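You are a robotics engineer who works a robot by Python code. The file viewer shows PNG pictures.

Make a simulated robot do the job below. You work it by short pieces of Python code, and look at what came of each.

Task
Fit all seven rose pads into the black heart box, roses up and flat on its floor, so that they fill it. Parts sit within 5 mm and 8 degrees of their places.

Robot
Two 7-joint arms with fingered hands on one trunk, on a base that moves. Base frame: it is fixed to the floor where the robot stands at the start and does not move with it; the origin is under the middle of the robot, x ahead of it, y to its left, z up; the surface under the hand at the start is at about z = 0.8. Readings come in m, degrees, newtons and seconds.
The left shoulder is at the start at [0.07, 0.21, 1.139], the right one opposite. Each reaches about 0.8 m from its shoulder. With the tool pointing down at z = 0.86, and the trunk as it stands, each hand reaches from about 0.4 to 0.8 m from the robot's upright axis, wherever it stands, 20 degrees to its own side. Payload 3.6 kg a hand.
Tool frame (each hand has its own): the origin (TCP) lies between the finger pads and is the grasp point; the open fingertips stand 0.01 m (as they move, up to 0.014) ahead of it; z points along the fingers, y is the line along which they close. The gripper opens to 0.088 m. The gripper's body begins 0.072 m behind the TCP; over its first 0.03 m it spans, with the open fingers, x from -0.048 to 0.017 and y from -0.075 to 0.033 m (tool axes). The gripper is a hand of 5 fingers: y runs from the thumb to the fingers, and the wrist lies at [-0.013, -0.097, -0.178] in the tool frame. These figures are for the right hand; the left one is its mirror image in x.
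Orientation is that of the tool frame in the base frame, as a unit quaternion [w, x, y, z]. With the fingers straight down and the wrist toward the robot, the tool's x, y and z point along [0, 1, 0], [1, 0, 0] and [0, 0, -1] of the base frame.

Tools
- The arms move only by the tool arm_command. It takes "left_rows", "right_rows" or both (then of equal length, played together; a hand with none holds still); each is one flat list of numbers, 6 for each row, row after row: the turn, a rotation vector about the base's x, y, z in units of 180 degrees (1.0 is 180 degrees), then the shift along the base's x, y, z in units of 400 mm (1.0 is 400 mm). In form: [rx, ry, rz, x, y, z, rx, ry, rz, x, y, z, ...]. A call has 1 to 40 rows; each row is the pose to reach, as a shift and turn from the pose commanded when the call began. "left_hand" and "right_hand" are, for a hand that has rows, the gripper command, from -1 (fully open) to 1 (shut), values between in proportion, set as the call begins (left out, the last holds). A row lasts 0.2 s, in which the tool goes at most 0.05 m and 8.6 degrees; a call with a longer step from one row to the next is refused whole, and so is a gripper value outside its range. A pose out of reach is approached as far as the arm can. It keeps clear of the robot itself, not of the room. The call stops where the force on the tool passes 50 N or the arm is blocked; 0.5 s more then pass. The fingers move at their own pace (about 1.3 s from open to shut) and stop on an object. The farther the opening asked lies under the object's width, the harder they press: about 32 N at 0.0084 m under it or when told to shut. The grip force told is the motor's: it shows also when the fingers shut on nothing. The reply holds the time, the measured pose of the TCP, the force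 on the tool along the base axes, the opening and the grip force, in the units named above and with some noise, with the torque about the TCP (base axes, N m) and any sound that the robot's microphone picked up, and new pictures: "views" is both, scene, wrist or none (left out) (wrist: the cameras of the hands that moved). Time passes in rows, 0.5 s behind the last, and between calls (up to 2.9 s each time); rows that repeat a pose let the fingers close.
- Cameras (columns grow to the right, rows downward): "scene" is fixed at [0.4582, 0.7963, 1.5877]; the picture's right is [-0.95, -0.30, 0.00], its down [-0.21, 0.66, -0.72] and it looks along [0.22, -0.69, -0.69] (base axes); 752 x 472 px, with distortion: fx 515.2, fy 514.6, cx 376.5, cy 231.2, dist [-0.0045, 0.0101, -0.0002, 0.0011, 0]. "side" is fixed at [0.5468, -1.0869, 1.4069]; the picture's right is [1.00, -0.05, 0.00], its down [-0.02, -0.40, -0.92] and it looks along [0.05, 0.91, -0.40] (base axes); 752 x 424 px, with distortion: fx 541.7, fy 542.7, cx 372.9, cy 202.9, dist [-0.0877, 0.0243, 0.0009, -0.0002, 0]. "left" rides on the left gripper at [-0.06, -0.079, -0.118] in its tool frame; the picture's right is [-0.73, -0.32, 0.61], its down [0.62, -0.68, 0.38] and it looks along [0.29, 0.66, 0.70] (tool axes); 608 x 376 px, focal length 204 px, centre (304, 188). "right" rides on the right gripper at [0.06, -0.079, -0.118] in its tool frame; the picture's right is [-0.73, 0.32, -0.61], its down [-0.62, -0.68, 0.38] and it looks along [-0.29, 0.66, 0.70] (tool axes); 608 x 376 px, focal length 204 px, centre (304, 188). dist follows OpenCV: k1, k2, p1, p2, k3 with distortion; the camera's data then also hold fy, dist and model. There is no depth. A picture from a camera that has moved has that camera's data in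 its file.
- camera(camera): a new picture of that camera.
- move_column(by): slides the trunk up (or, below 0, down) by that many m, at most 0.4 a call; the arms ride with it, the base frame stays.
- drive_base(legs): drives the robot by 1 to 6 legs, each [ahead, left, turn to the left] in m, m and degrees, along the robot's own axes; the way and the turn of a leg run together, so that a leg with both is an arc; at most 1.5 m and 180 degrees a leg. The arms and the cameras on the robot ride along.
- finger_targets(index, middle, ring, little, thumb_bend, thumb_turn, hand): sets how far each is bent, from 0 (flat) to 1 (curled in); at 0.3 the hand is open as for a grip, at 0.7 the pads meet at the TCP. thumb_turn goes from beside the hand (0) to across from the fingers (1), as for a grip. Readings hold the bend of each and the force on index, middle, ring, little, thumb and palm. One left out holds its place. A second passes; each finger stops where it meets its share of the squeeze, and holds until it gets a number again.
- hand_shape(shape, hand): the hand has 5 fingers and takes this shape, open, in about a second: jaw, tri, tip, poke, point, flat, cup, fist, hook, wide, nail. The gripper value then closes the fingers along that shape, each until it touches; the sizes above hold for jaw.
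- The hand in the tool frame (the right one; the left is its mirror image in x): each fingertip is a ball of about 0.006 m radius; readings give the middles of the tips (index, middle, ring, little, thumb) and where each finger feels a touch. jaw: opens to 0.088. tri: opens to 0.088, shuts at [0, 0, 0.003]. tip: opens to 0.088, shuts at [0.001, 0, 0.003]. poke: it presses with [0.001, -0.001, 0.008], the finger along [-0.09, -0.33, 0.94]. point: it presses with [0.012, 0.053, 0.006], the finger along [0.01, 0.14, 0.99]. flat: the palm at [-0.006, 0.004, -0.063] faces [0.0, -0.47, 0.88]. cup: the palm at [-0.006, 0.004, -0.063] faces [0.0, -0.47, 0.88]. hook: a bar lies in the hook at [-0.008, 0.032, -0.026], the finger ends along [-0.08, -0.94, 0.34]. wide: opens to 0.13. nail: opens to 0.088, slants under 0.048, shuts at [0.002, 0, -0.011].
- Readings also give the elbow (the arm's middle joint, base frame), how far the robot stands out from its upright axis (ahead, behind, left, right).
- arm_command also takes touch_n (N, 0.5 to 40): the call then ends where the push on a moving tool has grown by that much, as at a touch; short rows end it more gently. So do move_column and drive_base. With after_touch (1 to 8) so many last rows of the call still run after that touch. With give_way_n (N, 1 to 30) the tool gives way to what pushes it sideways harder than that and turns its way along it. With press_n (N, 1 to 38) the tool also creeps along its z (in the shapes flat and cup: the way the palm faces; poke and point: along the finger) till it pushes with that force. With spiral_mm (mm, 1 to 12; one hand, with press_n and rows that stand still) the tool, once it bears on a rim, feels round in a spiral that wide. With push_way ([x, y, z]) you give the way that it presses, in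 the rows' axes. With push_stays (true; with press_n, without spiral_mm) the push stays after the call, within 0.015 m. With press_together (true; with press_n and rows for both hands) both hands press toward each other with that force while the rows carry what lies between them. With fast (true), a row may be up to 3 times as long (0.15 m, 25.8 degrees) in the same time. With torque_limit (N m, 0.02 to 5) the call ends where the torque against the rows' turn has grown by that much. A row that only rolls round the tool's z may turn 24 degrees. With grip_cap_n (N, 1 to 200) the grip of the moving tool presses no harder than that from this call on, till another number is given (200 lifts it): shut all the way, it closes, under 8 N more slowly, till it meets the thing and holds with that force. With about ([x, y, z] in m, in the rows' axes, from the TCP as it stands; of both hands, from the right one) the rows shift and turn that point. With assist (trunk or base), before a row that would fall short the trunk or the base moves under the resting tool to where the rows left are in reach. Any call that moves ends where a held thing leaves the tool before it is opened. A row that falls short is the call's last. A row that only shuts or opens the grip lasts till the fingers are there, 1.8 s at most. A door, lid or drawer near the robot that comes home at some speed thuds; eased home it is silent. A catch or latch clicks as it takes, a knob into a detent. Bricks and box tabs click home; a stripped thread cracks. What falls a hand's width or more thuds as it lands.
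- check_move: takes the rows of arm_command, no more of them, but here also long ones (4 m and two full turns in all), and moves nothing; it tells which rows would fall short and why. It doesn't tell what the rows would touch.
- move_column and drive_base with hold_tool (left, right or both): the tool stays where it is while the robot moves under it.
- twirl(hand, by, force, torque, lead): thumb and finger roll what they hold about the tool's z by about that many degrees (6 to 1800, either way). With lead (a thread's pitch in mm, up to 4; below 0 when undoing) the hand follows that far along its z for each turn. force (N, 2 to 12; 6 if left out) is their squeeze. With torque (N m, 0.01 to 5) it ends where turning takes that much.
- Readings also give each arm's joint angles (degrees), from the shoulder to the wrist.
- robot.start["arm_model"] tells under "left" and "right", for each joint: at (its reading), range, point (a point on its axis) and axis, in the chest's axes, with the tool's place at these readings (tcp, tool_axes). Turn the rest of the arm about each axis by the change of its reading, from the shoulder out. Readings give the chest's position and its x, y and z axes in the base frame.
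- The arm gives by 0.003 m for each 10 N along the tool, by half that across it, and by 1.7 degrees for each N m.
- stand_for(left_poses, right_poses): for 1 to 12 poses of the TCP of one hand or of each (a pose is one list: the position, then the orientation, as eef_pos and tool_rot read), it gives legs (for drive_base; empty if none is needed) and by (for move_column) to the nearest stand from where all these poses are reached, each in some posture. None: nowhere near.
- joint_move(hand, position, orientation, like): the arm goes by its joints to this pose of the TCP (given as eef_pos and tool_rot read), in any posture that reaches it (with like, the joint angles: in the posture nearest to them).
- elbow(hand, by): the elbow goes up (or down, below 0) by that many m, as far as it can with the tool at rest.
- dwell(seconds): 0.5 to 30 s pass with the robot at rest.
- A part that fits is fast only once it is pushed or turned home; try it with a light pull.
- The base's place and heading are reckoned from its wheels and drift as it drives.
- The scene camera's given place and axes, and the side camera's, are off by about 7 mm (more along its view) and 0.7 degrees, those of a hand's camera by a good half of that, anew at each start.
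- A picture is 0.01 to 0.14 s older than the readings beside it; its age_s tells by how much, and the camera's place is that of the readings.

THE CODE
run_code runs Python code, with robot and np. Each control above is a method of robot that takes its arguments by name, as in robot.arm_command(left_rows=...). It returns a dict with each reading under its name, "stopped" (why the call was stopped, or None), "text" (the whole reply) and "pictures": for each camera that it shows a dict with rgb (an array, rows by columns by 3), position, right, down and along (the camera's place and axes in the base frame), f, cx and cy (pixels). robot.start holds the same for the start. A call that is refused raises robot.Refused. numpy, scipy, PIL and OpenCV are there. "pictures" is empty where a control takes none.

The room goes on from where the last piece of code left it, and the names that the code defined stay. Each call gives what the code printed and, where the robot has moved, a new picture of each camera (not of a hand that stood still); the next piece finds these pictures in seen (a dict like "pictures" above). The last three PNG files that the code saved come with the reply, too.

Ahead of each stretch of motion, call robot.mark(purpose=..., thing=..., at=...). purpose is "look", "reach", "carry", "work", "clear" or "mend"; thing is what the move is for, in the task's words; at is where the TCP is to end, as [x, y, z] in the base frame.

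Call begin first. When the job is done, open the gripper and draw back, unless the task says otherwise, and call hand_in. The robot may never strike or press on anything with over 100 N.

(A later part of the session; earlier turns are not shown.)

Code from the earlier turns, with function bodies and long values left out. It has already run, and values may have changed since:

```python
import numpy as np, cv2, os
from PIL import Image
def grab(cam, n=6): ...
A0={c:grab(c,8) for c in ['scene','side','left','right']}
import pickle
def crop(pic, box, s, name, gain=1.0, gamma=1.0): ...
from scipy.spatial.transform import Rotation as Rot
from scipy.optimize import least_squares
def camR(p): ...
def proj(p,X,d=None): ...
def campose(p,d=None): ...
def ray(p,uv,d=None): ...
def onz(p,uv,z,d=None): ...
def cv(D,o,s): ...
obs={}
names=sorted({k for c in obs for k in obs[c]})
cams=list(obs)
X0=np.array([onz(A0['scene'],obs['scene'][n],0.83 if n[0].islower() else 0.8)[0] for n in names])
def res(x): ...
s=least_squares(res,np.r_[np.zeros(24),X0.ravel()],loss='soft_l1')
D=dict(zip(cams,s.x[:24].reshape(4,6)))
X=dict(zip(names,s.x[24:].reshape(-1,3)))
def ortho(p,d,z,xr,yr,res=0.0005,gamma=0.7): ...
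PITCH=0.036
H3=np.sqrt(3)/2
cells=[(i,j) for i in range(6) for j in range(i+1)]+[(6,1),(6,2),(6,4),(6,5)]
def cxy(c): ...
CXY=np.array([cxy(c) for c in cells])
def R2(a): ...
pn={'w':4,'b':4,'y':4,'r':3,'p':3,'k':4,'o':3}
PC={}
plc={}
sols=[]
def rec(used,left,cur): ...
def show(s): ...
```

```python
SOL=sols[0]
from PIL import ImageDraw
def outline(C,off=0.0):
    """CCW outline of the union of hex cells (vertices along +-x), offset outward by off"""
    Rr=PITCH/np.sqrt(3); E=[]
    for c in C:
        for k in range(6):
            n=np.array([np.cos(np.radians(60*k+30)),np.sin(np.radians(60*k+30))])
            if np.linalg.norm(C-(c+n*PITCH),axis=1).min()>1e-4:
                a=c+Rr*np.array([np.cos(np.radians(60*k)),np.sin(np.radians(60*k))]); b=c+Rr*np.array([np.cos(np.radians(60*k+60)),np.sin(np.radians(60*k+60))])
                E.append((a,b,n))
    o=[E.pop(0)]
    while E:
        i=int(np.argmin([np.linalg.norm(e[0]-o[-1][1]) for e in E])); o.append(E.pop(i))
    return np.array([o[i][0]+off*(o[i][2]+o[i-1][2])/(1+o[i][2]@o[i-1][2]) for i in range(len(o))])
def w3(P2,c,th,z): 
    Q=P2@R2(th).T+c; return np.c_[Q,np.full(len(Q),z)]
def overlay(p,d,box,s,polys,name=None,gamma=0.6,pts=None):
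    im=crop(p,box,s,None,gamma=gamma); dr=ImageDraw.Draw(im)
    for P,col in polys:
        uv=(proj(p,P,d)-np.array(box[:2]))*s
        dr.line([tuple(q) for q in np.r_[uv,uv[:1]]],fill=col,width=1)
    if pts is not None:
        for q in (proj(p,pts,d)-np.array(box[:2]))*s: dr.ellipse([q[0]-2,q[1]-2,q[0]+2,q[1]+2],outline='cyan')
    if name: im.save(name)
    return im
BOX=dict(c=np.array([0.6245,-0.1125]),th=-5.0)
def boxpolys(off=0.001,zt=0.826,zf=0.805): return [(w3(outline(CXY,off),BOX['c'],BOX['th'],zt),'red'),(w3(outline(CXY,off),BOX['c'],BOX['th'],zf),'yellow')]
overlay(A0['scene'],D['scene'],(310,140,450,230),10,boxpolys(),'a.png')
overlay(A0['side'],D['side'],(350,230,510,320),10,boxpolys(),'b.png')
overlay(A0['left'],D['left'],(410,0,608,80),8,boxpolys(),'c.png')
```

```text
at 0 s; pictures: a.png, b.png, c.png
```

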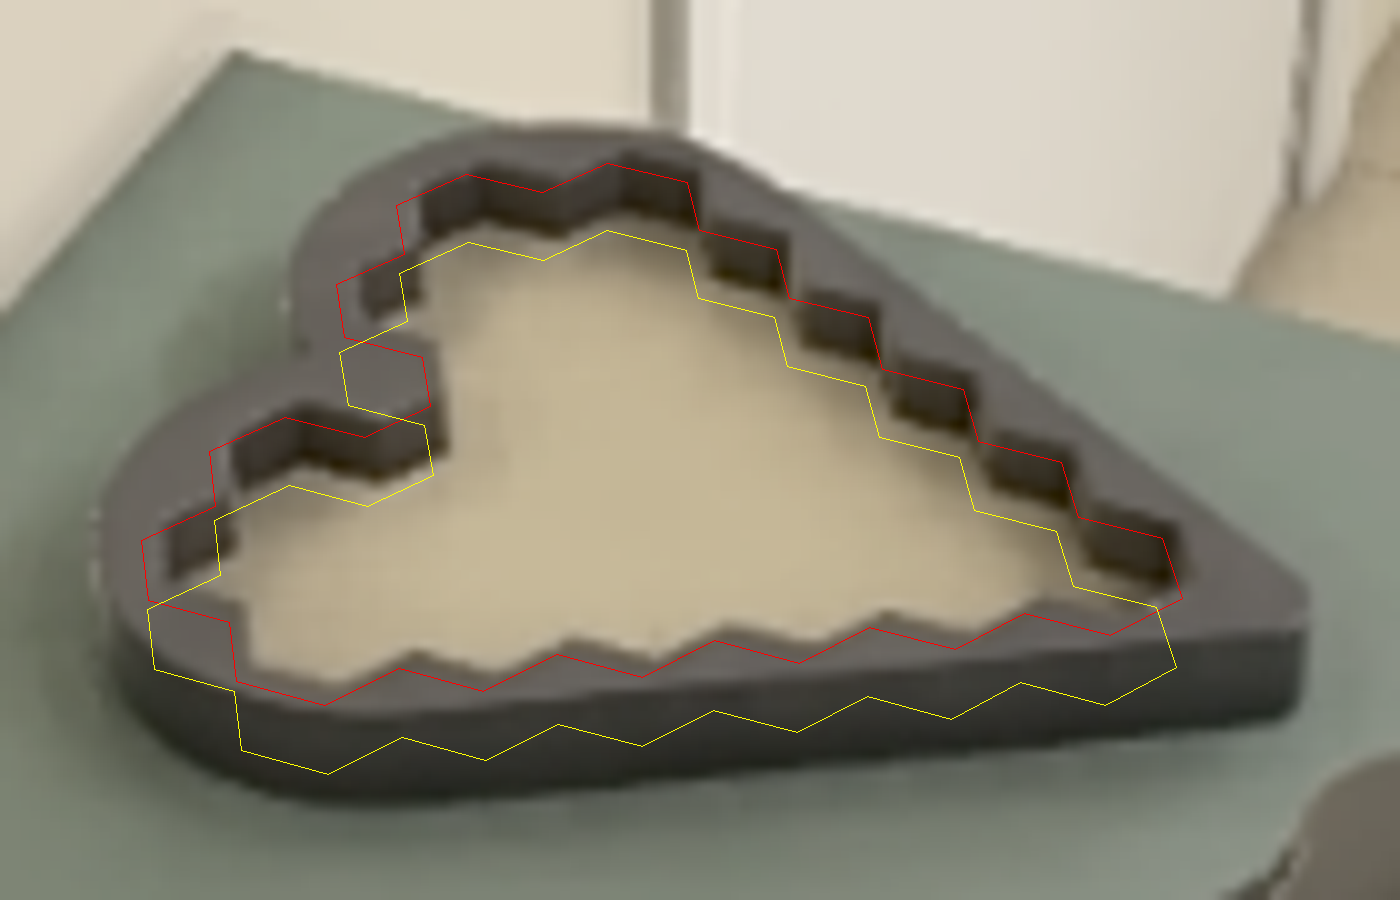

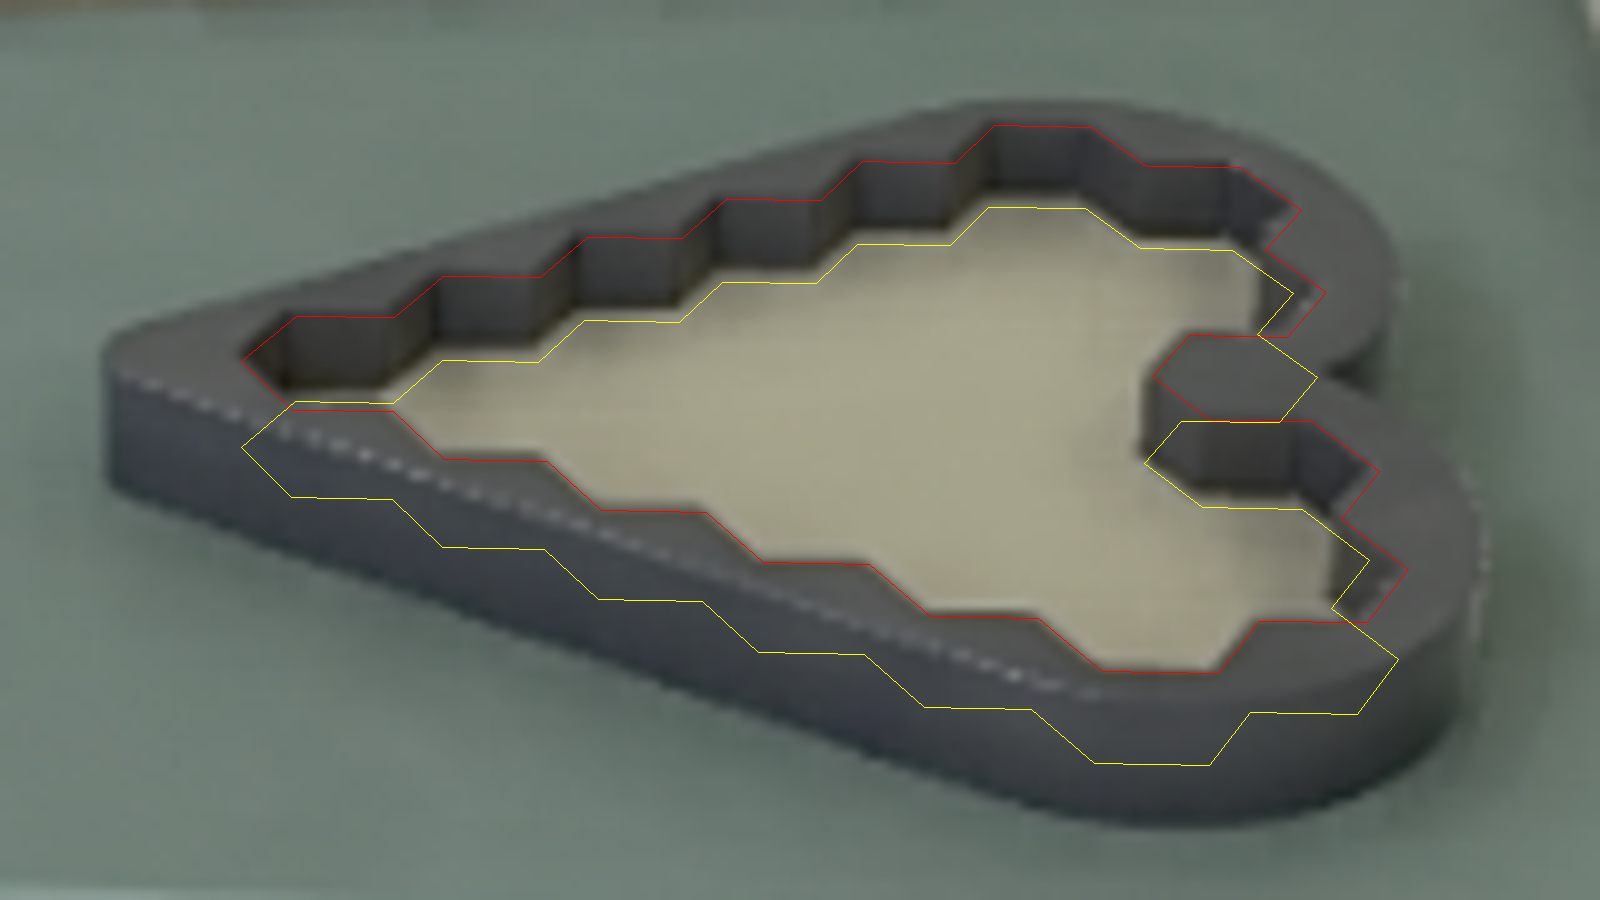

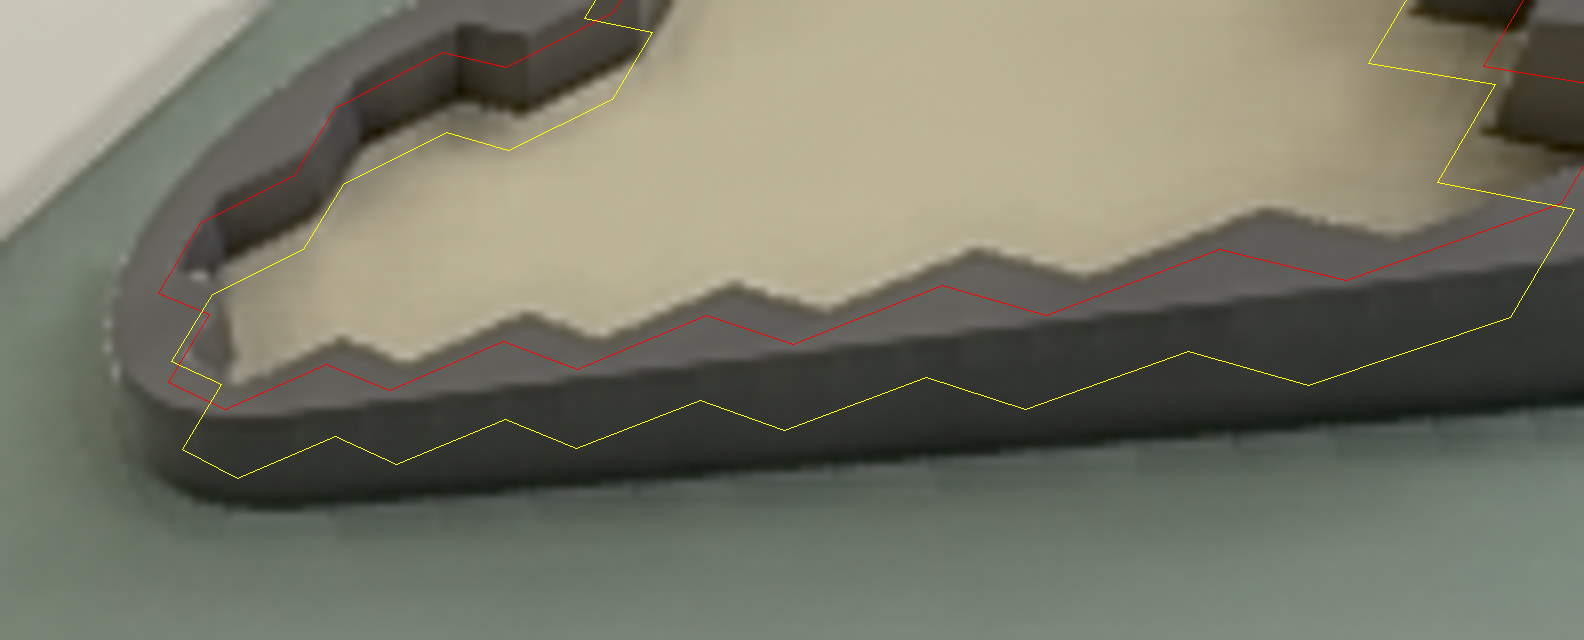

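```python
from scipy.ndimage import map_coordinates, gaussian_filter1d
from matplotlib.path import Path as MPath
```

```text
Traceback (most recent call last):
  File "code6", line 3, in <module>
    from matplotlib.path import Path as MPath
ModuleNotFoundError: No module named 'matplotlib'
at 0 s; pictures: none, as the robot has not moved
```

```python
def inpoly(poly,pts,margin=0):
    c=poly.astype(np.float32).reshape(-1,1,2)
    return np.array([cv2.pointPolygonTest(c,(float(a),float(b)),True)>margin for a,b in pts])
def samp(img,uv):
    return np.stack([map_coordinates(img[...,k],[uv[...,1]-0.5,uv[...,0]-0.5],order=1,mode='nearest') for k in range(3)],-1)
def edge_search(img,uv,n,feat,rng=2.5,thr=0.0):
    """feat is higher inside (at -n) than outside (at +n); gives offsets along n and strengths"""
    t=np.arange(-rng-1.5,rng+1.51,0.1)
    f=feat(samp(img,uv[:,None,:]+t[None,:,None]*n[:,None,:]))
    g=-gaussian_filter1d(f,5,axis=1,order=1,mode='nearest')*10
    m=(np.abs(t)<=rng); g2=np.where(m[None],g,-1e9); i=g2.argmax(1)
    ok=(np.abs(t[i])<rng-0.15)
    return t[i],np.where(ok,g[np.arange(len(i)),i],0)
FR=[0.25,0.5,0.75]
def polysamp(P2,fr=FR):
    Q=np.roll(P2,-1,0); e=Q-P2; n=np.c_[e[:,1],-e[:,0]]; n/=np.linalg.norm(n,axis=1)[:,None]
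    return np.concatenate([P2+f*e for f in fr]),np.concatenate([n]*len(fr))
def imgnormal(p,d,Pw,Nw):
    T=np.c_[-Nw[:,1],Nw[:,0],np.zeros(len(Nw))]
    uv=proj(p,Pw,d); t=proj(p,Pw+T*1e-4,d)-uv; o=proj(p,Pw+np.c_[Nw,np.zeros(len(Nw))]*1e-4,d)-uv
    n=np.c_[t[:,1],-t[:,0]]; n/=np.linalg.norm(n,axis=1)[:,None]; n*=np.sign((n*o).sum(1))[:,None]
    return uv,n
BS,BN=polysamp(outline(CXY))
lum=lambda a:a.mean(-1)
def inimg(p,uv,m=4): 
    h,w=p['rgb'].shape[:2]; return (uv[:,0]>m)&(uv[:,0]<w-m)&(uv[:,1]>m)&(uv[:,1]<h-m)
def box_meas(p,d,B,rng=2.5,thr=12):
    c,_=campose(p,d); out=[]
    O=outline(CXY,B['off']); top=proj(p,w3(O,B['c'],B['th'],B['zt']),d); flo=proj(p,w3(O,B['c'],B['th'],B['zf']),d)
    Nw=BN@R2(B['th']).T
    for lev,z,other in [(1,B['zt'],flo),(0,B['zf'],top)]:
        Pw=w3(BS+BN*B['off'],B['c'],B['th'],z)
        facing=((c[:2]-Pw[:,:2])*Nw).sum(1)   # >0: camera is beyond the wall
        uv,n=imgnormal(p,d,Pw,Nw)
        ok=((facing>0) if lev else (facing<0))&inpoly(other,uv,1.5)&inimg(p,uv)
        t,g=edge_search(p['rgb'],uv,n,lum,rng)
        for i in np.where(ok&(g>thr))[0]: out.append((i,lev,*(uv[i]+t[i]*n[i]),*n[i]))
    return np.array(out).reshape(-1,6)
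def box_res(p,d,B,M):
    i=M[:,0].astype(int); Pw=w3(BS[i]+BN[i]*B['off'],B['c'],B['th'],0); Pw[:,2]=np.where(M[:,1]>0,B['zt'],B['zf'])
    return ((proj(p,Pw,d)-M[:,2:4])*M[:,4:6]).sum(1)
# pads
def green(a): return (a[...,1]-a[...,0])
PS={k:polysamp(outline(PC[k]['L'])) for k in PC}
def solid(Pw,pads,G):
    hit=np.zeros(Pw.shape[:-1],bool)
    ns=np.array([[np.cos(np.radians(a)),np.sin(np.radians(a))] for a in (30,90,150)])
    for k,q in pads.items():
        Lc=(Pw[...,:2]-q['c'])@R2(q['th']); z=Pw[...,2]-q.get('z',G['zb'])
        for c in PC[k]['L']:
            e=Lc-c
            hit|=(np.abs(e@ns.T).max(-1)<PITCH/2+G['off'])&(z>0)&(z<G['h'])
            hit|=(np.linalg.norm(e,axis=-1)<0.0185)&(z>=G['h']+0.001)&(z<G['h']+0.018)
    return hit
def pad_meas(p,d,pads,G,keys=None,rng=2.0,thr=3.5):
    c,_=campose(p,d); out={}
    for k in (keys or pads):
        q=pads[k]; S,N=PS[k]; Nw=N@R2(q['th']).T; o=[]
        zb=q.get('z',G['zb'])
        # bottom edges
        Pw=w3(S+N*G['off'],q['c'],q['th'],zb); uv,n=imgnormal(p,d,Pw,Nw)
        v=c-Pw; v/=np.linalg.norm(v,axis=1)[:,None]
        ok=((v[:,:2]*Nw).sum(1)>0.15)&inimg(p,uv)
        st=np.arange(0.002,0.11,0.002)
        ok&=~solid((Pw+np.c_[Nw,0*Nw[:,0]]*0.001)[:,None]+st[None,:,None]*v[:,None],pads,G).any(1)
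        t,g=edge_search(p['rgb'],uv,n,green,rng)
        for i in np.where(ok&(g>thr))[0]: o.append((*S[i],*N[i],0,*(uv[i]+t[i]*n[i]),*n[i]))
        # upright silhouette edges
        O=outline(PC[k]['L']); O1=outline(PC[k]['L'],1.0)-O
        e=np.roll(O,-1,0)-O; Ne=np.c_[e[:,1],-e[:,0]]; Ne/=np.linalg.norm(Ne,axis=1)[:,None]
        for fz in (0.3,0.6):
            Pw=w3(O+O1*G['off'],q['c'],q['th'],zb+fz*G['h']); v=c-Pw; v/=np.linalg.norm(v,axis=1)[:,None]
            f1=((Ne@R2(q['th']).T)*v[:,:2]).sum(1); f0=((np.roll(Ne,1,0)@R2(q['th']).T)*v[:,:2]).sum(1)
            conv=(np.roll(e,1,0)[:,0]*e[:,1]-np.roll(e,1,0)[:,1]*e[:,0])>0
            uv=proj(p,Pw,d); tt=proj(p,Pw+[0,0,1e-4],d)-uv; n=np.c_[tt[:,1],-tt[:,0]]; n/=np.linalg.norm(n,axis=1)[:,None]
            Ow=np.c_[O1@R2(q['th']).T,0*O1[:,0]]
            n*=np.sign((n*(proj(p,Pw+Ow*1e-4,d)-uv)).sum(1))[:,None]
            ok=conv&(f0*f1<0)&inimg(p,uv)
            st=np.arange(-0.04,0.1,0.002)
            ok&=~solid((Pw+Ow*0.003)[:,None]+st[None,:,None]*v[:,None],pads,G).any(1)
            t,g=edge_search(p['rgb'],uv,n,green,rng)
            for i in np.where(ok&(g>thr))[0]: o.append((*O[i],*O1[i],fz,*(uv[i]+t[i]*n[i]),*n[i]))
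        out[k]=np.array(o).reshape(-1,9)
    return out
def pad_res(p,d,q,G,M):
    Pw=w3(M[:,:2]+M[:,2:4]*G['off'],q['c'],q['th'],0); Pw[:,2]=q.get('z',G['zb'])+M[:,4]*G['h']
    return ((proj(p,Pw,d)-M[:,5:7])*M[:,7:9]).sum(1)
B=dict(c=np.array([0.6225,-0.1165]),th=-5.0,off=0.001,zt=0.828,zf=0.810)
G=dict(zb=0.8076,h=0.022,off=-0.001,zr=0.840)
PADS={k:dict(c=PC[k]['c'].copy(),th=PC[k]['th']) for k in PC}
pk=list(PADS); other=[n for n in names if n[0].isupper()]
def pack(): return np.r_[np.concatenate([D[c] for c in cams]),B['c'],B['th'],B['off'],B['zt'],B['zf'],G['zb'],G['off'],G['zr'],np.concatenate([np.r_[PADS[k]['c'],PADS[k]['th']] for k in pk]),np.concatenate([X[n] for n in other])]
def unpack(x):
    D_=dict(zip(cams,x[:24].reshape(4,6))); B_=dict(c=x[24:26],th=x[26],off=x[27],zt=x[28],zf=x[29]); G_=dict(zb=x[30],off=x[31],zr=x[32],h=G['h'])
    P_={k:dict(c=x[33+3*i:35+3*i],th=x[35+3*i]) for i,k in enumerate(pk)}; X_=dict(zip(other,x[54:].reshape(-1,3)))
    for k in pk:
        for i,q in enumerate(w3(PC[k]['L'],P_[k]['c'],P_[k]['th'],G_['zr'])): X_[k+str(i)]=q
    return D_,B_,G_,P_,X_
for it in range(4):
    MB={c:box_meas(A0[c],D[c],B,3.5 if it==0 else 2) for c in cams}; MP={c:pad_meas(A0[c],D[c],PADS,G) for c in cams}
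    def res(x):
        D_,B_,G_,P_,X_=unpack(x); r=[]
        for c in cams:
            ks=list(obs[c]); r.append(((proj(A0[c],np.array([X_[k] for k in ks]),D_[c])-np.array([obs[c][k] for k in ks]))/0.6).ravel())
            s=1 if c in('scene','side') else 0.55
            r+=[D_[c][:3]/(0.005*s),D_[c][3:]/np.radians(0.45*s)]
            r.append(box_res(A0[c],D_[c],B_,MB[c])/0.4)
            for k in pk: r.append(pad_res(A0[c],D_[c],P_[k],G_,MP[c][k])/0.5)
        r.append(np.array([X_[n][2]-G_['zb'] for n in other if n[0]=='B'])/0.0005)
        return np.concatenate(r)
    s=least_squares(res,pack(),loss='soft_l1',x_scale='jac'); D,B,G,PADS,X=unpack(s.x)
    print(it,s.cost,{c:len(MB[c]) for c in cams},{c:sum(len(v) for v in MP[c].values()) for c in cams})
for c in cams: print(c,D[c][:3],np.degrees(D[c][3:]),box_res(A0[c],D[c],B,MB[c]).std(),np.concatenate([pad_res(A0[c],D[c],PADS[k],G,MP[c][k]) for k in pk]).std())
print(B,G,PADS,sep='\n')
def padpolys(pads,G): 
    o=[]
    for k,q in pads.items():
        O=outline(PC[k]['L'],G['off']); z=q.get('z',G['zb']); o+=[(w3(O,q['c'],q['th'],z),'yellow'),(w3(O,q['c'],q['th'],z+G['h']),'red')]
    return o
overlay(A0['side'],D['side'],(310,160,475,225),10,padpolys(PADS,G),'a.png')
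crop(A0['side'],(310,160,475,225),10,'b.png',gamma=0.6)
overlay(A0['left'],D['left'],(320,80,470,310),6,padpolys(PADS,G),'c.png')
```

```text
0 86.53764877348274 {'scene': 92, 'left': 49, 'right': 65, 'side': 89} {'scene': 151, 'left': 160, 'right': 47, 'side': 154}
1 87.19801339254184 {'scene': 93, 'left': 48, 'right': 63, 'side': 84} {'scene': 149, 'left': 160, 'right': 46, 'side': 152}
2 86.18245937876691 {'scene': 93, 'left': 48, 'right': 63, 'side': 84} {'scene': 148, 'left': 160, 'right': 46, 'side': 152}
3 85.70005111226499 {'scene': 93, 'left': 48, 'right': 63, 'side': 84} {'scene': 148, 'left': 160, 'right': 46, 'side': 152}
scene [ 0.0072  0.0045 -0.0023] [0.4678 0.4427 0.1001] 0.14434347690660276 0.22795144688190716
left [-0.0003  0.      0.0004] [-0.1936 -0.1374  0.0785] 0.18753007480449824 0.2363059002646475
right [ 0.0031 -0.0003  0.0024] [-0.0338 -0.0451  0.0579] 0.2384069857196078 0.1735857561781965
side [-0.004  -0.0018  0.0018] [-0.3268  0.207  -0.1768] 0.1228998548586003 0.23210432967536732
{'c': array([ 0.6223, -0.1152]), 'th': np.float64(-5.000994400965231), 'off': np.float64(0.0004983834318370767), 'zt': np.float64(0.8305839880660814), 'zf': np.float64(0.8111881630102026)}
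{'zb': np.float64(0.8106690931314947), 'off': np.float64(-0.0007499700820162902), 'zr': np.float64(0.8407926031238764), 'h': 0.022}
{'w': {'c': array([0.8187, 0.2035]), 'th': np.float64(2.1509260412845395)}, 'b': {'c': array([0.6857, 0.2028]), 'th': np.float64(2.2849760518538242)}, 'y': {'c': array([0.5383, 0.2115]), 'th': np.float64(32.1353549889759)}, 'r': {'c': array([0.8165, 0.3768]), 'th': np.float64(2.318874104956915)}, 'p': {'c': array([0.7268, 0.3701]), 'th': np.float64(2.0326087879902337)}, 'k': {'c': array([0.6216, 0.3751]), 'th': np.float64(2.246729181083498)}, 'o': {'c': array([0.5098, 0.3589]), 'th': np.float64(2.3503233751065737)}}
at 0 s; pictures: a.png, b.png, c.png
```

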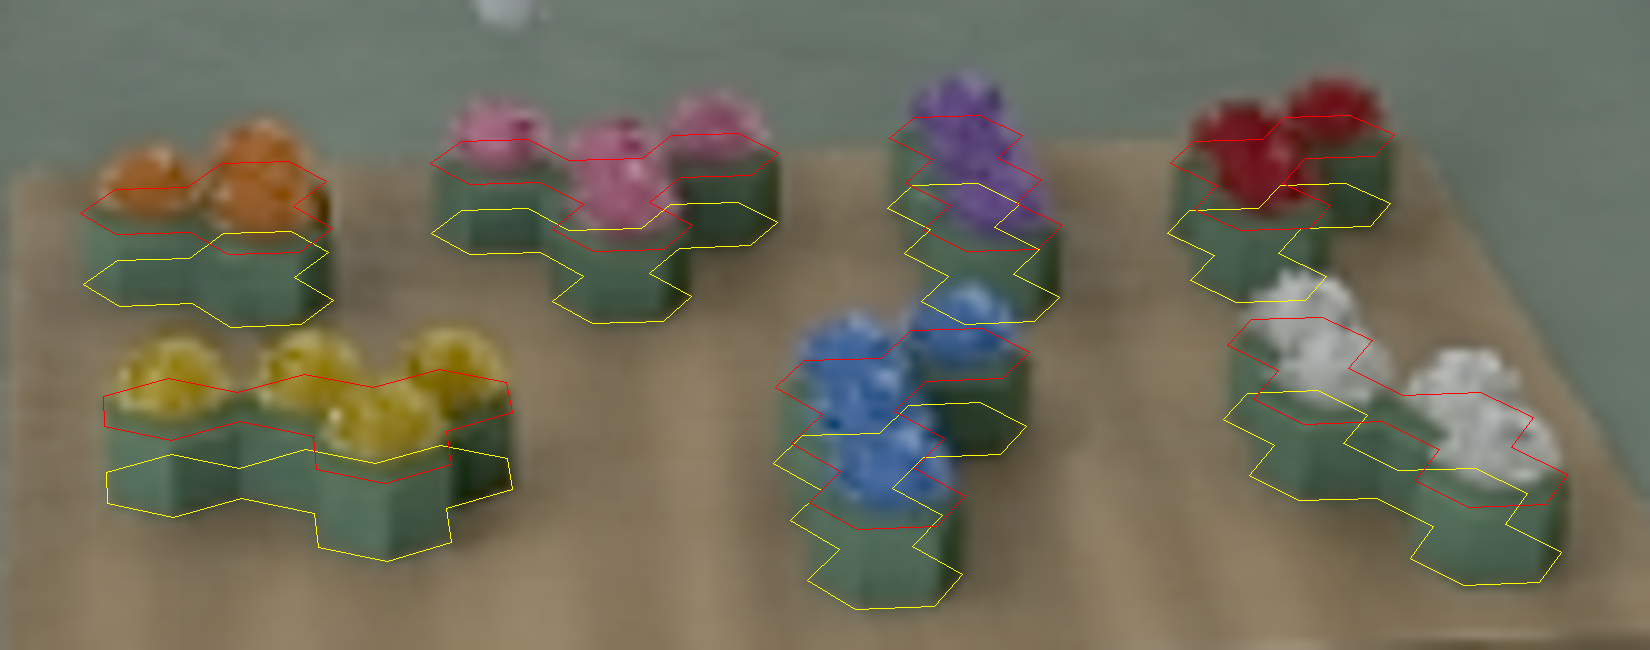

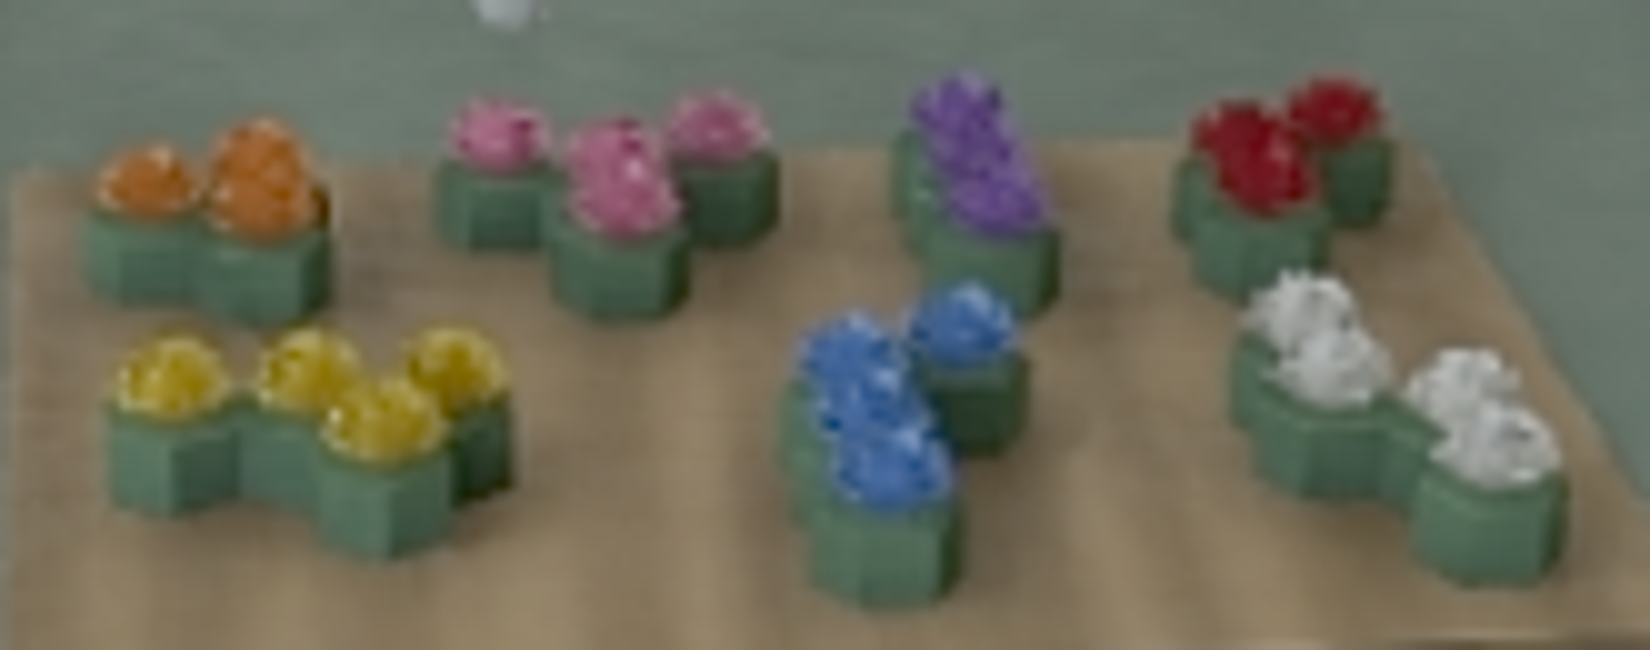

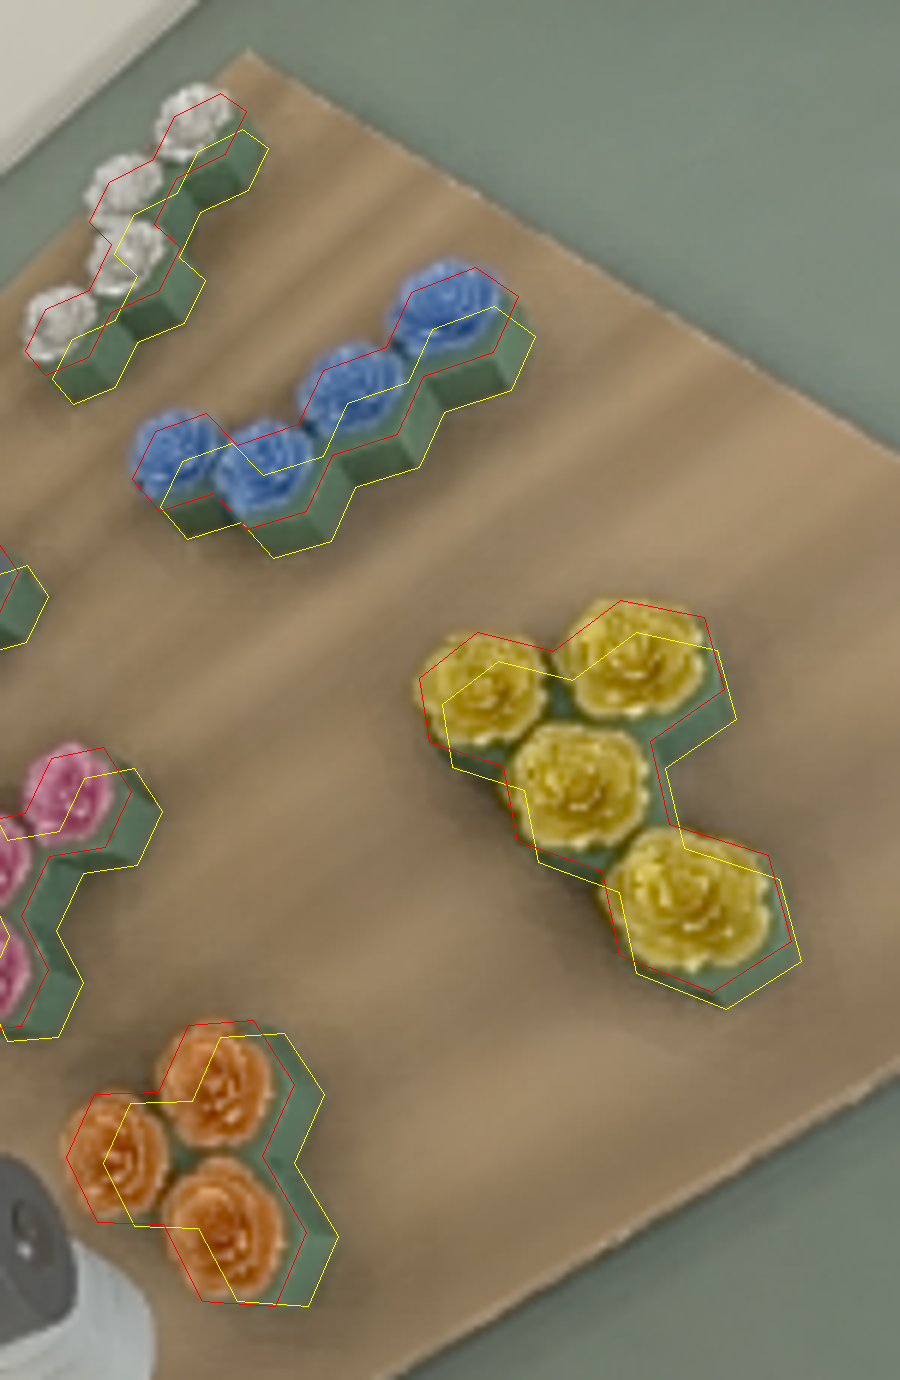

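```python
AM=robot.start['arm_model']['left']
q_at=np.array(AM['at']); JR=np.array(AM['range']); JP=np.array(AM['point']); JA=np.array(AM['axis']); JA/=np.linalg.norm(JA,axis=1)[:,None]
T_ax=np.array(AM['tool_axes']).T; U_,_,V_=np.linalg.svd(T_ax); T_ax=U_@V_
def fk(q,full=False):
    R=np.eye(3); t=np.zeros(3); pts=[]; axs=[]
    for i in range(7):
        pts.append(R@JP[i]+t); axs.append(R@JA[i])
        a=np.radians(q[i]-q_at[i]); k=JA[i]; K=np.array([[0,-k[2],k[1]],[k[2],0,-k[0]],[-k[1],k[0],0]])
        Ri=np.eye(3)+np.sin(a)*K+(1-np.cos(a))*K@K
        t=t+R@(JP[i]-Ri@JP[i]); R=R@Ri
    p=R@np.array(AM['tcp'])+t
    return (p,R@T_ax,np.array(pts),np.array(axs)) if full else (p,R@T_ax)
R0=np.array([[0,1,0],[1,0,0],[0,0,-1.]]).T
def Rz(a): return Rot.from_euler('z',a,degrees=True).as_matrix()
def Rtool(phi): return Rz(phi)@R0
def quat(R): x,y,z,w=Rot.from_matrix(R).as_quat(); return [w,x,y,z]
def q2R(q): return Rot.from_quat([q[1],q[2],q[3],q[0]]).as_matrix()
def ik(p,R,q0,it=80):
    q=np.array(q0,float); mid=JR.mean(1); half=(JR[:,1]-JR[:,0])/2
    for n in range(it):
        pp,RR,pts,axs=fk(q,True)
        e=np.r_[p-pp,0.3*Rot.from_matrix(R@RR.T).as_rotvec()]
        J=np.r_[np.cross(axs,pp-pts).T,0.3*axs.T]
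        Ji=J.T@np.linalg.inv(J@J.T+1e-4*np.eye(6))
        u=(q-mid)/half; g=-0.15*u**5*(n<it-10)
        dq=Ji@e+(np.eye(7)-np.linalg.pinv(J)@J)@g
        dq*=min(1,0.3/np.abs(dq).max()) if np.abs(dq).max()>0 else 1
        q=np.clip(q+np.degrees(dq),JR[:,0],JR[:,1])
    return q,np.linalg.norm(e)
# grips: cells gripped, hand heading in the box frame, turn of the pad (lattice)
GR={'p':([1],-30,-60),'b':([2],-90,-60),'y':([2],30,180),'k':None,'w':([0,1],-30,60),'r':([1,2],-30,-60),'o':([0,1],30,60)}
def target(k,r=None):
    r0,ids=SOL[k]; r=r0 if r is None else r
    return CXY[list(ids)].mean(0),r
def plan(k,gc_box,phi_box,r):
    cb,_=target(k); gl=(gc_box-cb)@R2(r)
    pick=PADS[k]['c']+R2(PADS[k]['th'])@gl; place=B['c']+R2(B['th'])@gc_box
    php=phi_box+B['th']; phk=phi_box-r+PADS[k]['th']
    return dict(gl=gl,pick=pick,place=place,phk=phk,php=php,r=r)
gm=lambda *c:np.mean([cxy(a) for a in c],0)
PL={'p':plan('p',gm((1,1)),-30,-60),'b':plan('b',gm((3,2)),-90,-60),'y':plan('y',gm((3,0)),30,180),'k':plan('k',gm((5,3),(5,2)),-90,-60),
    'w':plan('w',gm((6,4),(5,4)),-30,60),'r':plan('r',gm((5,5),(6,5)),-30,-60),'o':plan('o',gm((6,1),(5,0)),30,60)}
for k,v in PL.items(): print(k,v)
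def test(bx,by,dz,bh=0):
    ch=np.array([0.0025+bx,by,1.1395+dz]); out=[]
    for k,v in PL.items():
        for pos,ph in [(v['pick'],v['phk']),(v['place'],v['php'])]:
            q,e=ik(Rz(-bh)@(np.r_[pos,0.83]-ch),Rtool(ph-bh),q_at)
            out.append((k,round(ph),round(e*1000),q.round(0)))
    return out
for st in [(0,0,0),(0.06,-0.1,0)]:
    print(st)
    for o in test(*st): print('  ',o)
print('table front', onz(A0['side'],[(238,314)],0.804,D['side']), onz(A0['side'],[(322,135)],0.804,D['side']),'back',onz(A0['side'],[(544,324),(474,138)],0.804,D['side']))
crop(A0['scene'],(480,330,752,472),4,'a.png',gamma=0.7)
crop(A0['side'],(0,0,752,424),2,'b.png',gamma=0.7)
```

```text
p {'gl': array([0., 0.]), 'pick': array([0.7268, 0.3701]), 'place': array([ 0.6549, -0.1   ]), 'phk': np.float64(32.032608787990235), 'php': np.float64(-35.00099440096523), 'r': -60}
b {'gl': array([-0.0078,  0.0225]), 'pick': array([0.6771, 0.225 ]), 'place': array([ 0.717 , -0.1054]), 'phk': np.float64(-27.715023948146175), 'php': np.float64(-95.00099440096523), 'r': -60}
y {'gl': array([-0.   ,  0.009]), 'pick': array([0.5335, 0.2191]), 'place': array([ 0.7107, -0.1772]), 'phk': np.float64(-117.8646450110241), 'php': np.float64(24.999005599034767), 'r': 180}
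k {'gl': array([-0.0156,  0.009 ]), 'pick': array([0.6057, 0.3835]), 'place': array([ 0.7775, -0.1288]), 'phk': np.float64(-27.7532708189165), 'php': np.float64(-95.00099440096523), 'r': -60}
w {'gl': array([ 0.0156, -0.027 ]), 'pick': array([0.8353, 0.1771]), 'place': array([ 0.797 , -0.0853]), 'phk': np.float64(-87.84907395871546), 'php': np.float64(-35.00099440096523), 'r': 60}
r {'gl': array([0.0052, 0.015 ]), 'pick': array([0.8211, 0.392 ]), 'place': array([ 0.8001, -0.0495]), 'phk': np.float64(32.31887410495691), 'php': np.float64(-35.00099440096523), 'r': -60}
o {'gl': array([-0.0052, -0.009 ]), 'pick': array([0.505 , 0.3497]), 'place': array([ 0.786 , -0.2108]), 'phk': np.float64(-27.649676624893427), 'php': np.float64(24.999005599034767), 'r': 60}
(0, 0, 0)
   ('p', 32, 0, array([ 73.,  24., -73.,  26.,  49., -51.,  44.]))
   ('p', -35, 0, array([ 72.,  -6., -79.,  39.,  61., -47.,  13.]))
   ('b', -28, 0, array([ 67.,  35., -72.,  59.,  77., -47.,  -8.]))
   ('b', -95, 123, array([ 75., -16., -71.,   6., 104., -70., -84.]))
   ('y', -118, 0, array([  78.,   39.,  -96.,   61.,  126.,  -81., -103.]))
   ('y', 25, 224, array([ 75., -16., -93.,  19.,  41., -71.,  84.]))
   ('k', -28, 0, array([ 60.,  57., -67.,  68.,  92., -48., -26.]))
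   ('k', -95, 190, array([ 74., -19., -68.,   2., 100., -69., -85.]))
   ('w', -88, 185, array([ 78.,   6., -69.,   5., 108., -79., -96.]))
   ('w', -35, 136, array([ 72., -15., -87.,   8.,  94., -40., -17.]))
   ('r', 32, 118, array([  75.,   22., -101.,   19.,   75.,  -44.,   45.]))
   ('r', -35, 118, array([ 73.,  -4., -91.,  26.,  89., -39.,  -7.]))
   ('o', -28, 0, array([ 55.,  75., -72., 101.,  81., -38.,  -4.]))
   ('o', 25, 241, array([ 75., -23., -94.,   6.,  43., -64.,  79.]))
(0.06, -0.1, 0)
   ('p', 32, 0, array([ 69.,  46., -75.,  48.,  54., -51.,  45.]))
   ('p', -35, 0, array([ 70.,  22., -84.,  81.,  54., -52.,  30.]))
   ('b', -28, 0, array([ 62.,  54., -71.,  73.,  84., -46., -14.]))
   ('b', -95, 34, array([ 73.,  -1., -71.,  22., 104., -73., -81.]))
   ('y', -118, 2, array([  80.,   57., -100.,   73.,  127.,  -81., -110.]))
   ('y', 25, 0, array([ 74., -20., -89.,  25.,  41., -70.,  81.]))
   ('k', -28, 0, array([ 51.,  69., -59.,  66., 105., -50., -44.]))
   ('k', -95, 99, array([ 76., -10., -71.,   5., 106., -74., -89.]))
   ('w', -88, 129, array([ 75.,  21., -70.,  19., 109., -78., -96.]))
   ('w', -35, 28, array([ 75.,   1., -83.,  26.,  85., -42., -13.]))
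   ('r', 32, 88, array([ 74.,  31., -98.,  19.,  83., -41.,  31.]))
   ('r', -35, 26, array([ 74.,   3., -79.,  25.,  86., -44., -19.]))
   ('o', -28, 0, array([ 51.,  90., -75.,  97., 108., -33., -34.]))
   ('o', 25, 101, array([ 75., -23., -92.,   8.,  45., -62.,  75.]))
table front [[ 0.3388 -0.2346  0.804 ]] [[0.4628 0.9019 0.804 ]] back [[ 0.9051 -0.295   0.804 ]
 [ 1.0338  0.8418  0.804 ]]
at 0 s; pictures: a.png, b.png
```

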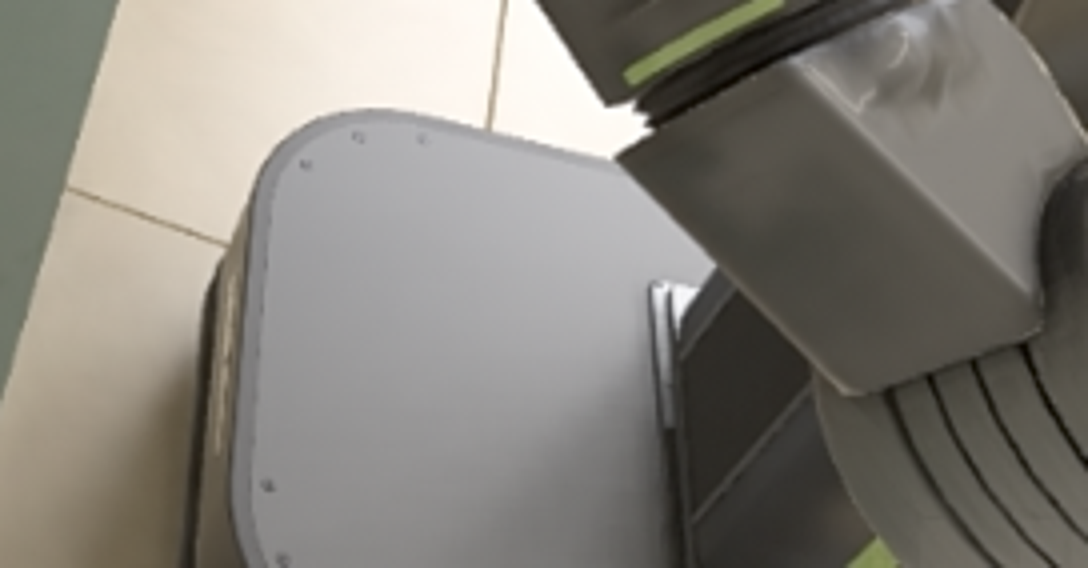

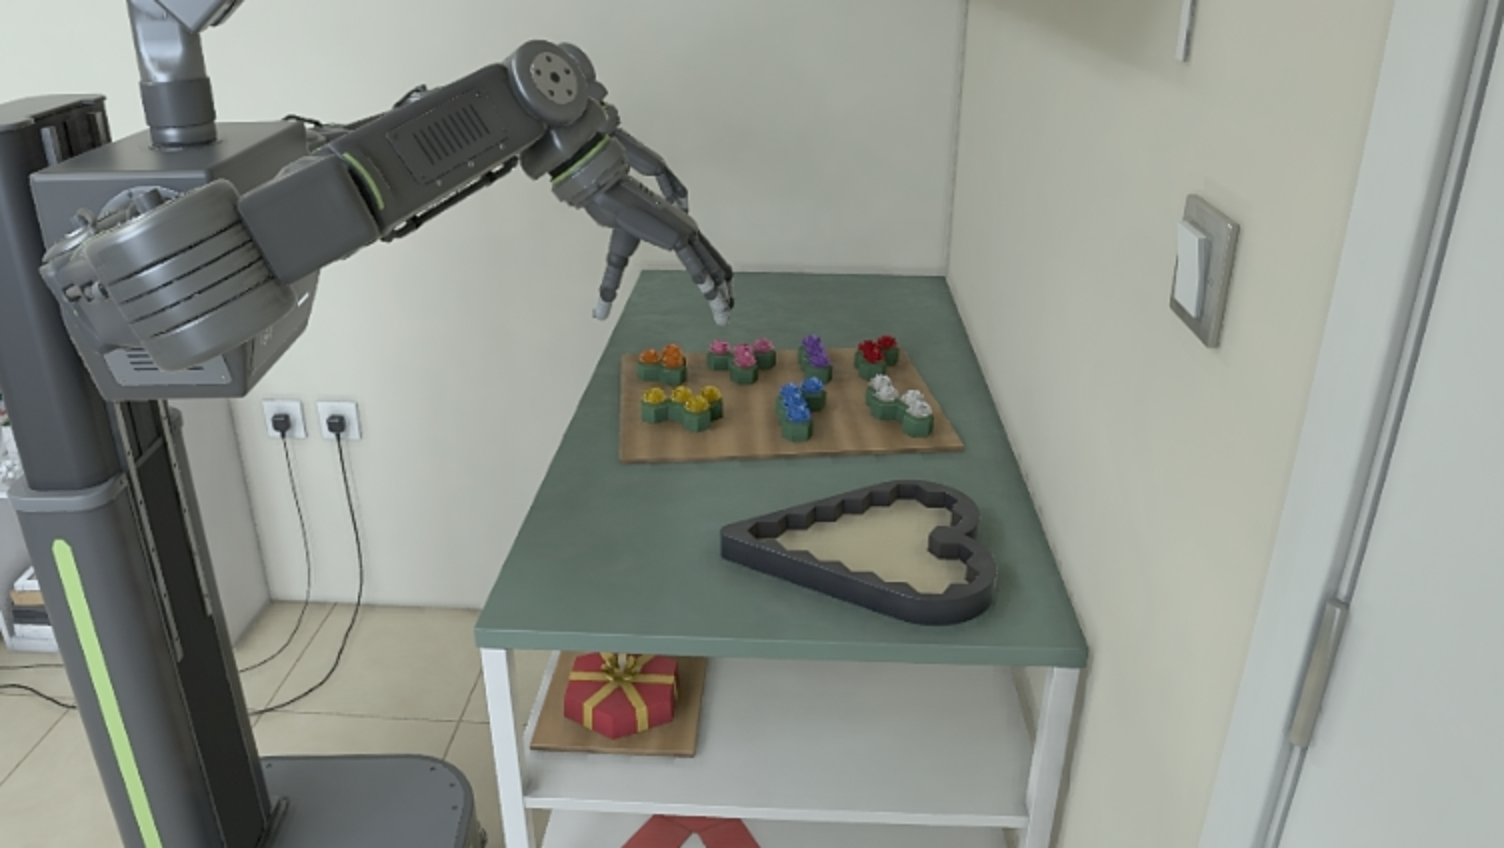

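```python
for z in (0.25,0.3,0.35):
    print(z,'scene',onz(A0['scene'],[(542,385),(538,440),(542,465),(550,364),(575,357),(630,369)],z,D['scene'])[:,:2].round(3).tolist())
    print(z,'side',onz(A0['side'],[(135,378),(208,378),(228,385),(236,402),(237,420)],z,D['side'])[:,:2].round(3).tolist())
a=ortho(A0['scene'],D['scene'],0.30,(-0.1,0.5),(-0.4,0.4),0.001); b=ortho(A0['side'],D['side'],0.30,(-0.1,0.5),(-0.4,0.4),0.001)
Image.fromarray(np.hstack([a,b])).save('a.png')
poses=[]
for k,v in PL.items():
    poses.append([*v['pick'],0.83,*quat(Rtool(v['phk']))]); poses.append([*v['place'],0.83,*quat(Rtool(v['php']))])
poses=[[float(x) for x in p] for p in poses]
r=robot.stand_for(left_poses=[poses[i] for i in (0,2,3,4,5,6,7,8,9,10,11,13)]); print(r['text'] if isinstance(r,dict) else r)
```

```text
0.25 scene [[0.22, -0.086], [0.218, 0.083], [0.204, 0.146], [0.202, -0.164], [0.131, -0.212], [-0.025, -0.217]]
0.25 side [[-0.112, 0.22], [0.114, 0.214], [0.181, 0.182], [0.217, 0.111], [0.231, 0.041]]
0.3 scene [[0.228, -0.053], [0.227, 0.11], [0.213, 0.171], [0.211, -0.128], [0.143, -0.174], [-0.007, -0.179]]
0.3 side [[-0.084, 0.163], [0.133, 0.158], [0.197, 0.127], [0.231, 0.059], [0.245, -0.007]]
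0.35 scene [[0.237, -0.02], [0.236, 0.136], [0.222, 0.195], [0.22, -0.092], [0.155, -0.136], [0.011, -0.141]]
0.35 side [[-0.056, 0.107], [0.151, 0.102], [0.213, 0.072], [0.245, 0.007], [0.258, -0.056]]
legs: None
by: None
at 0 s; pictures: scene, side, a.png
```

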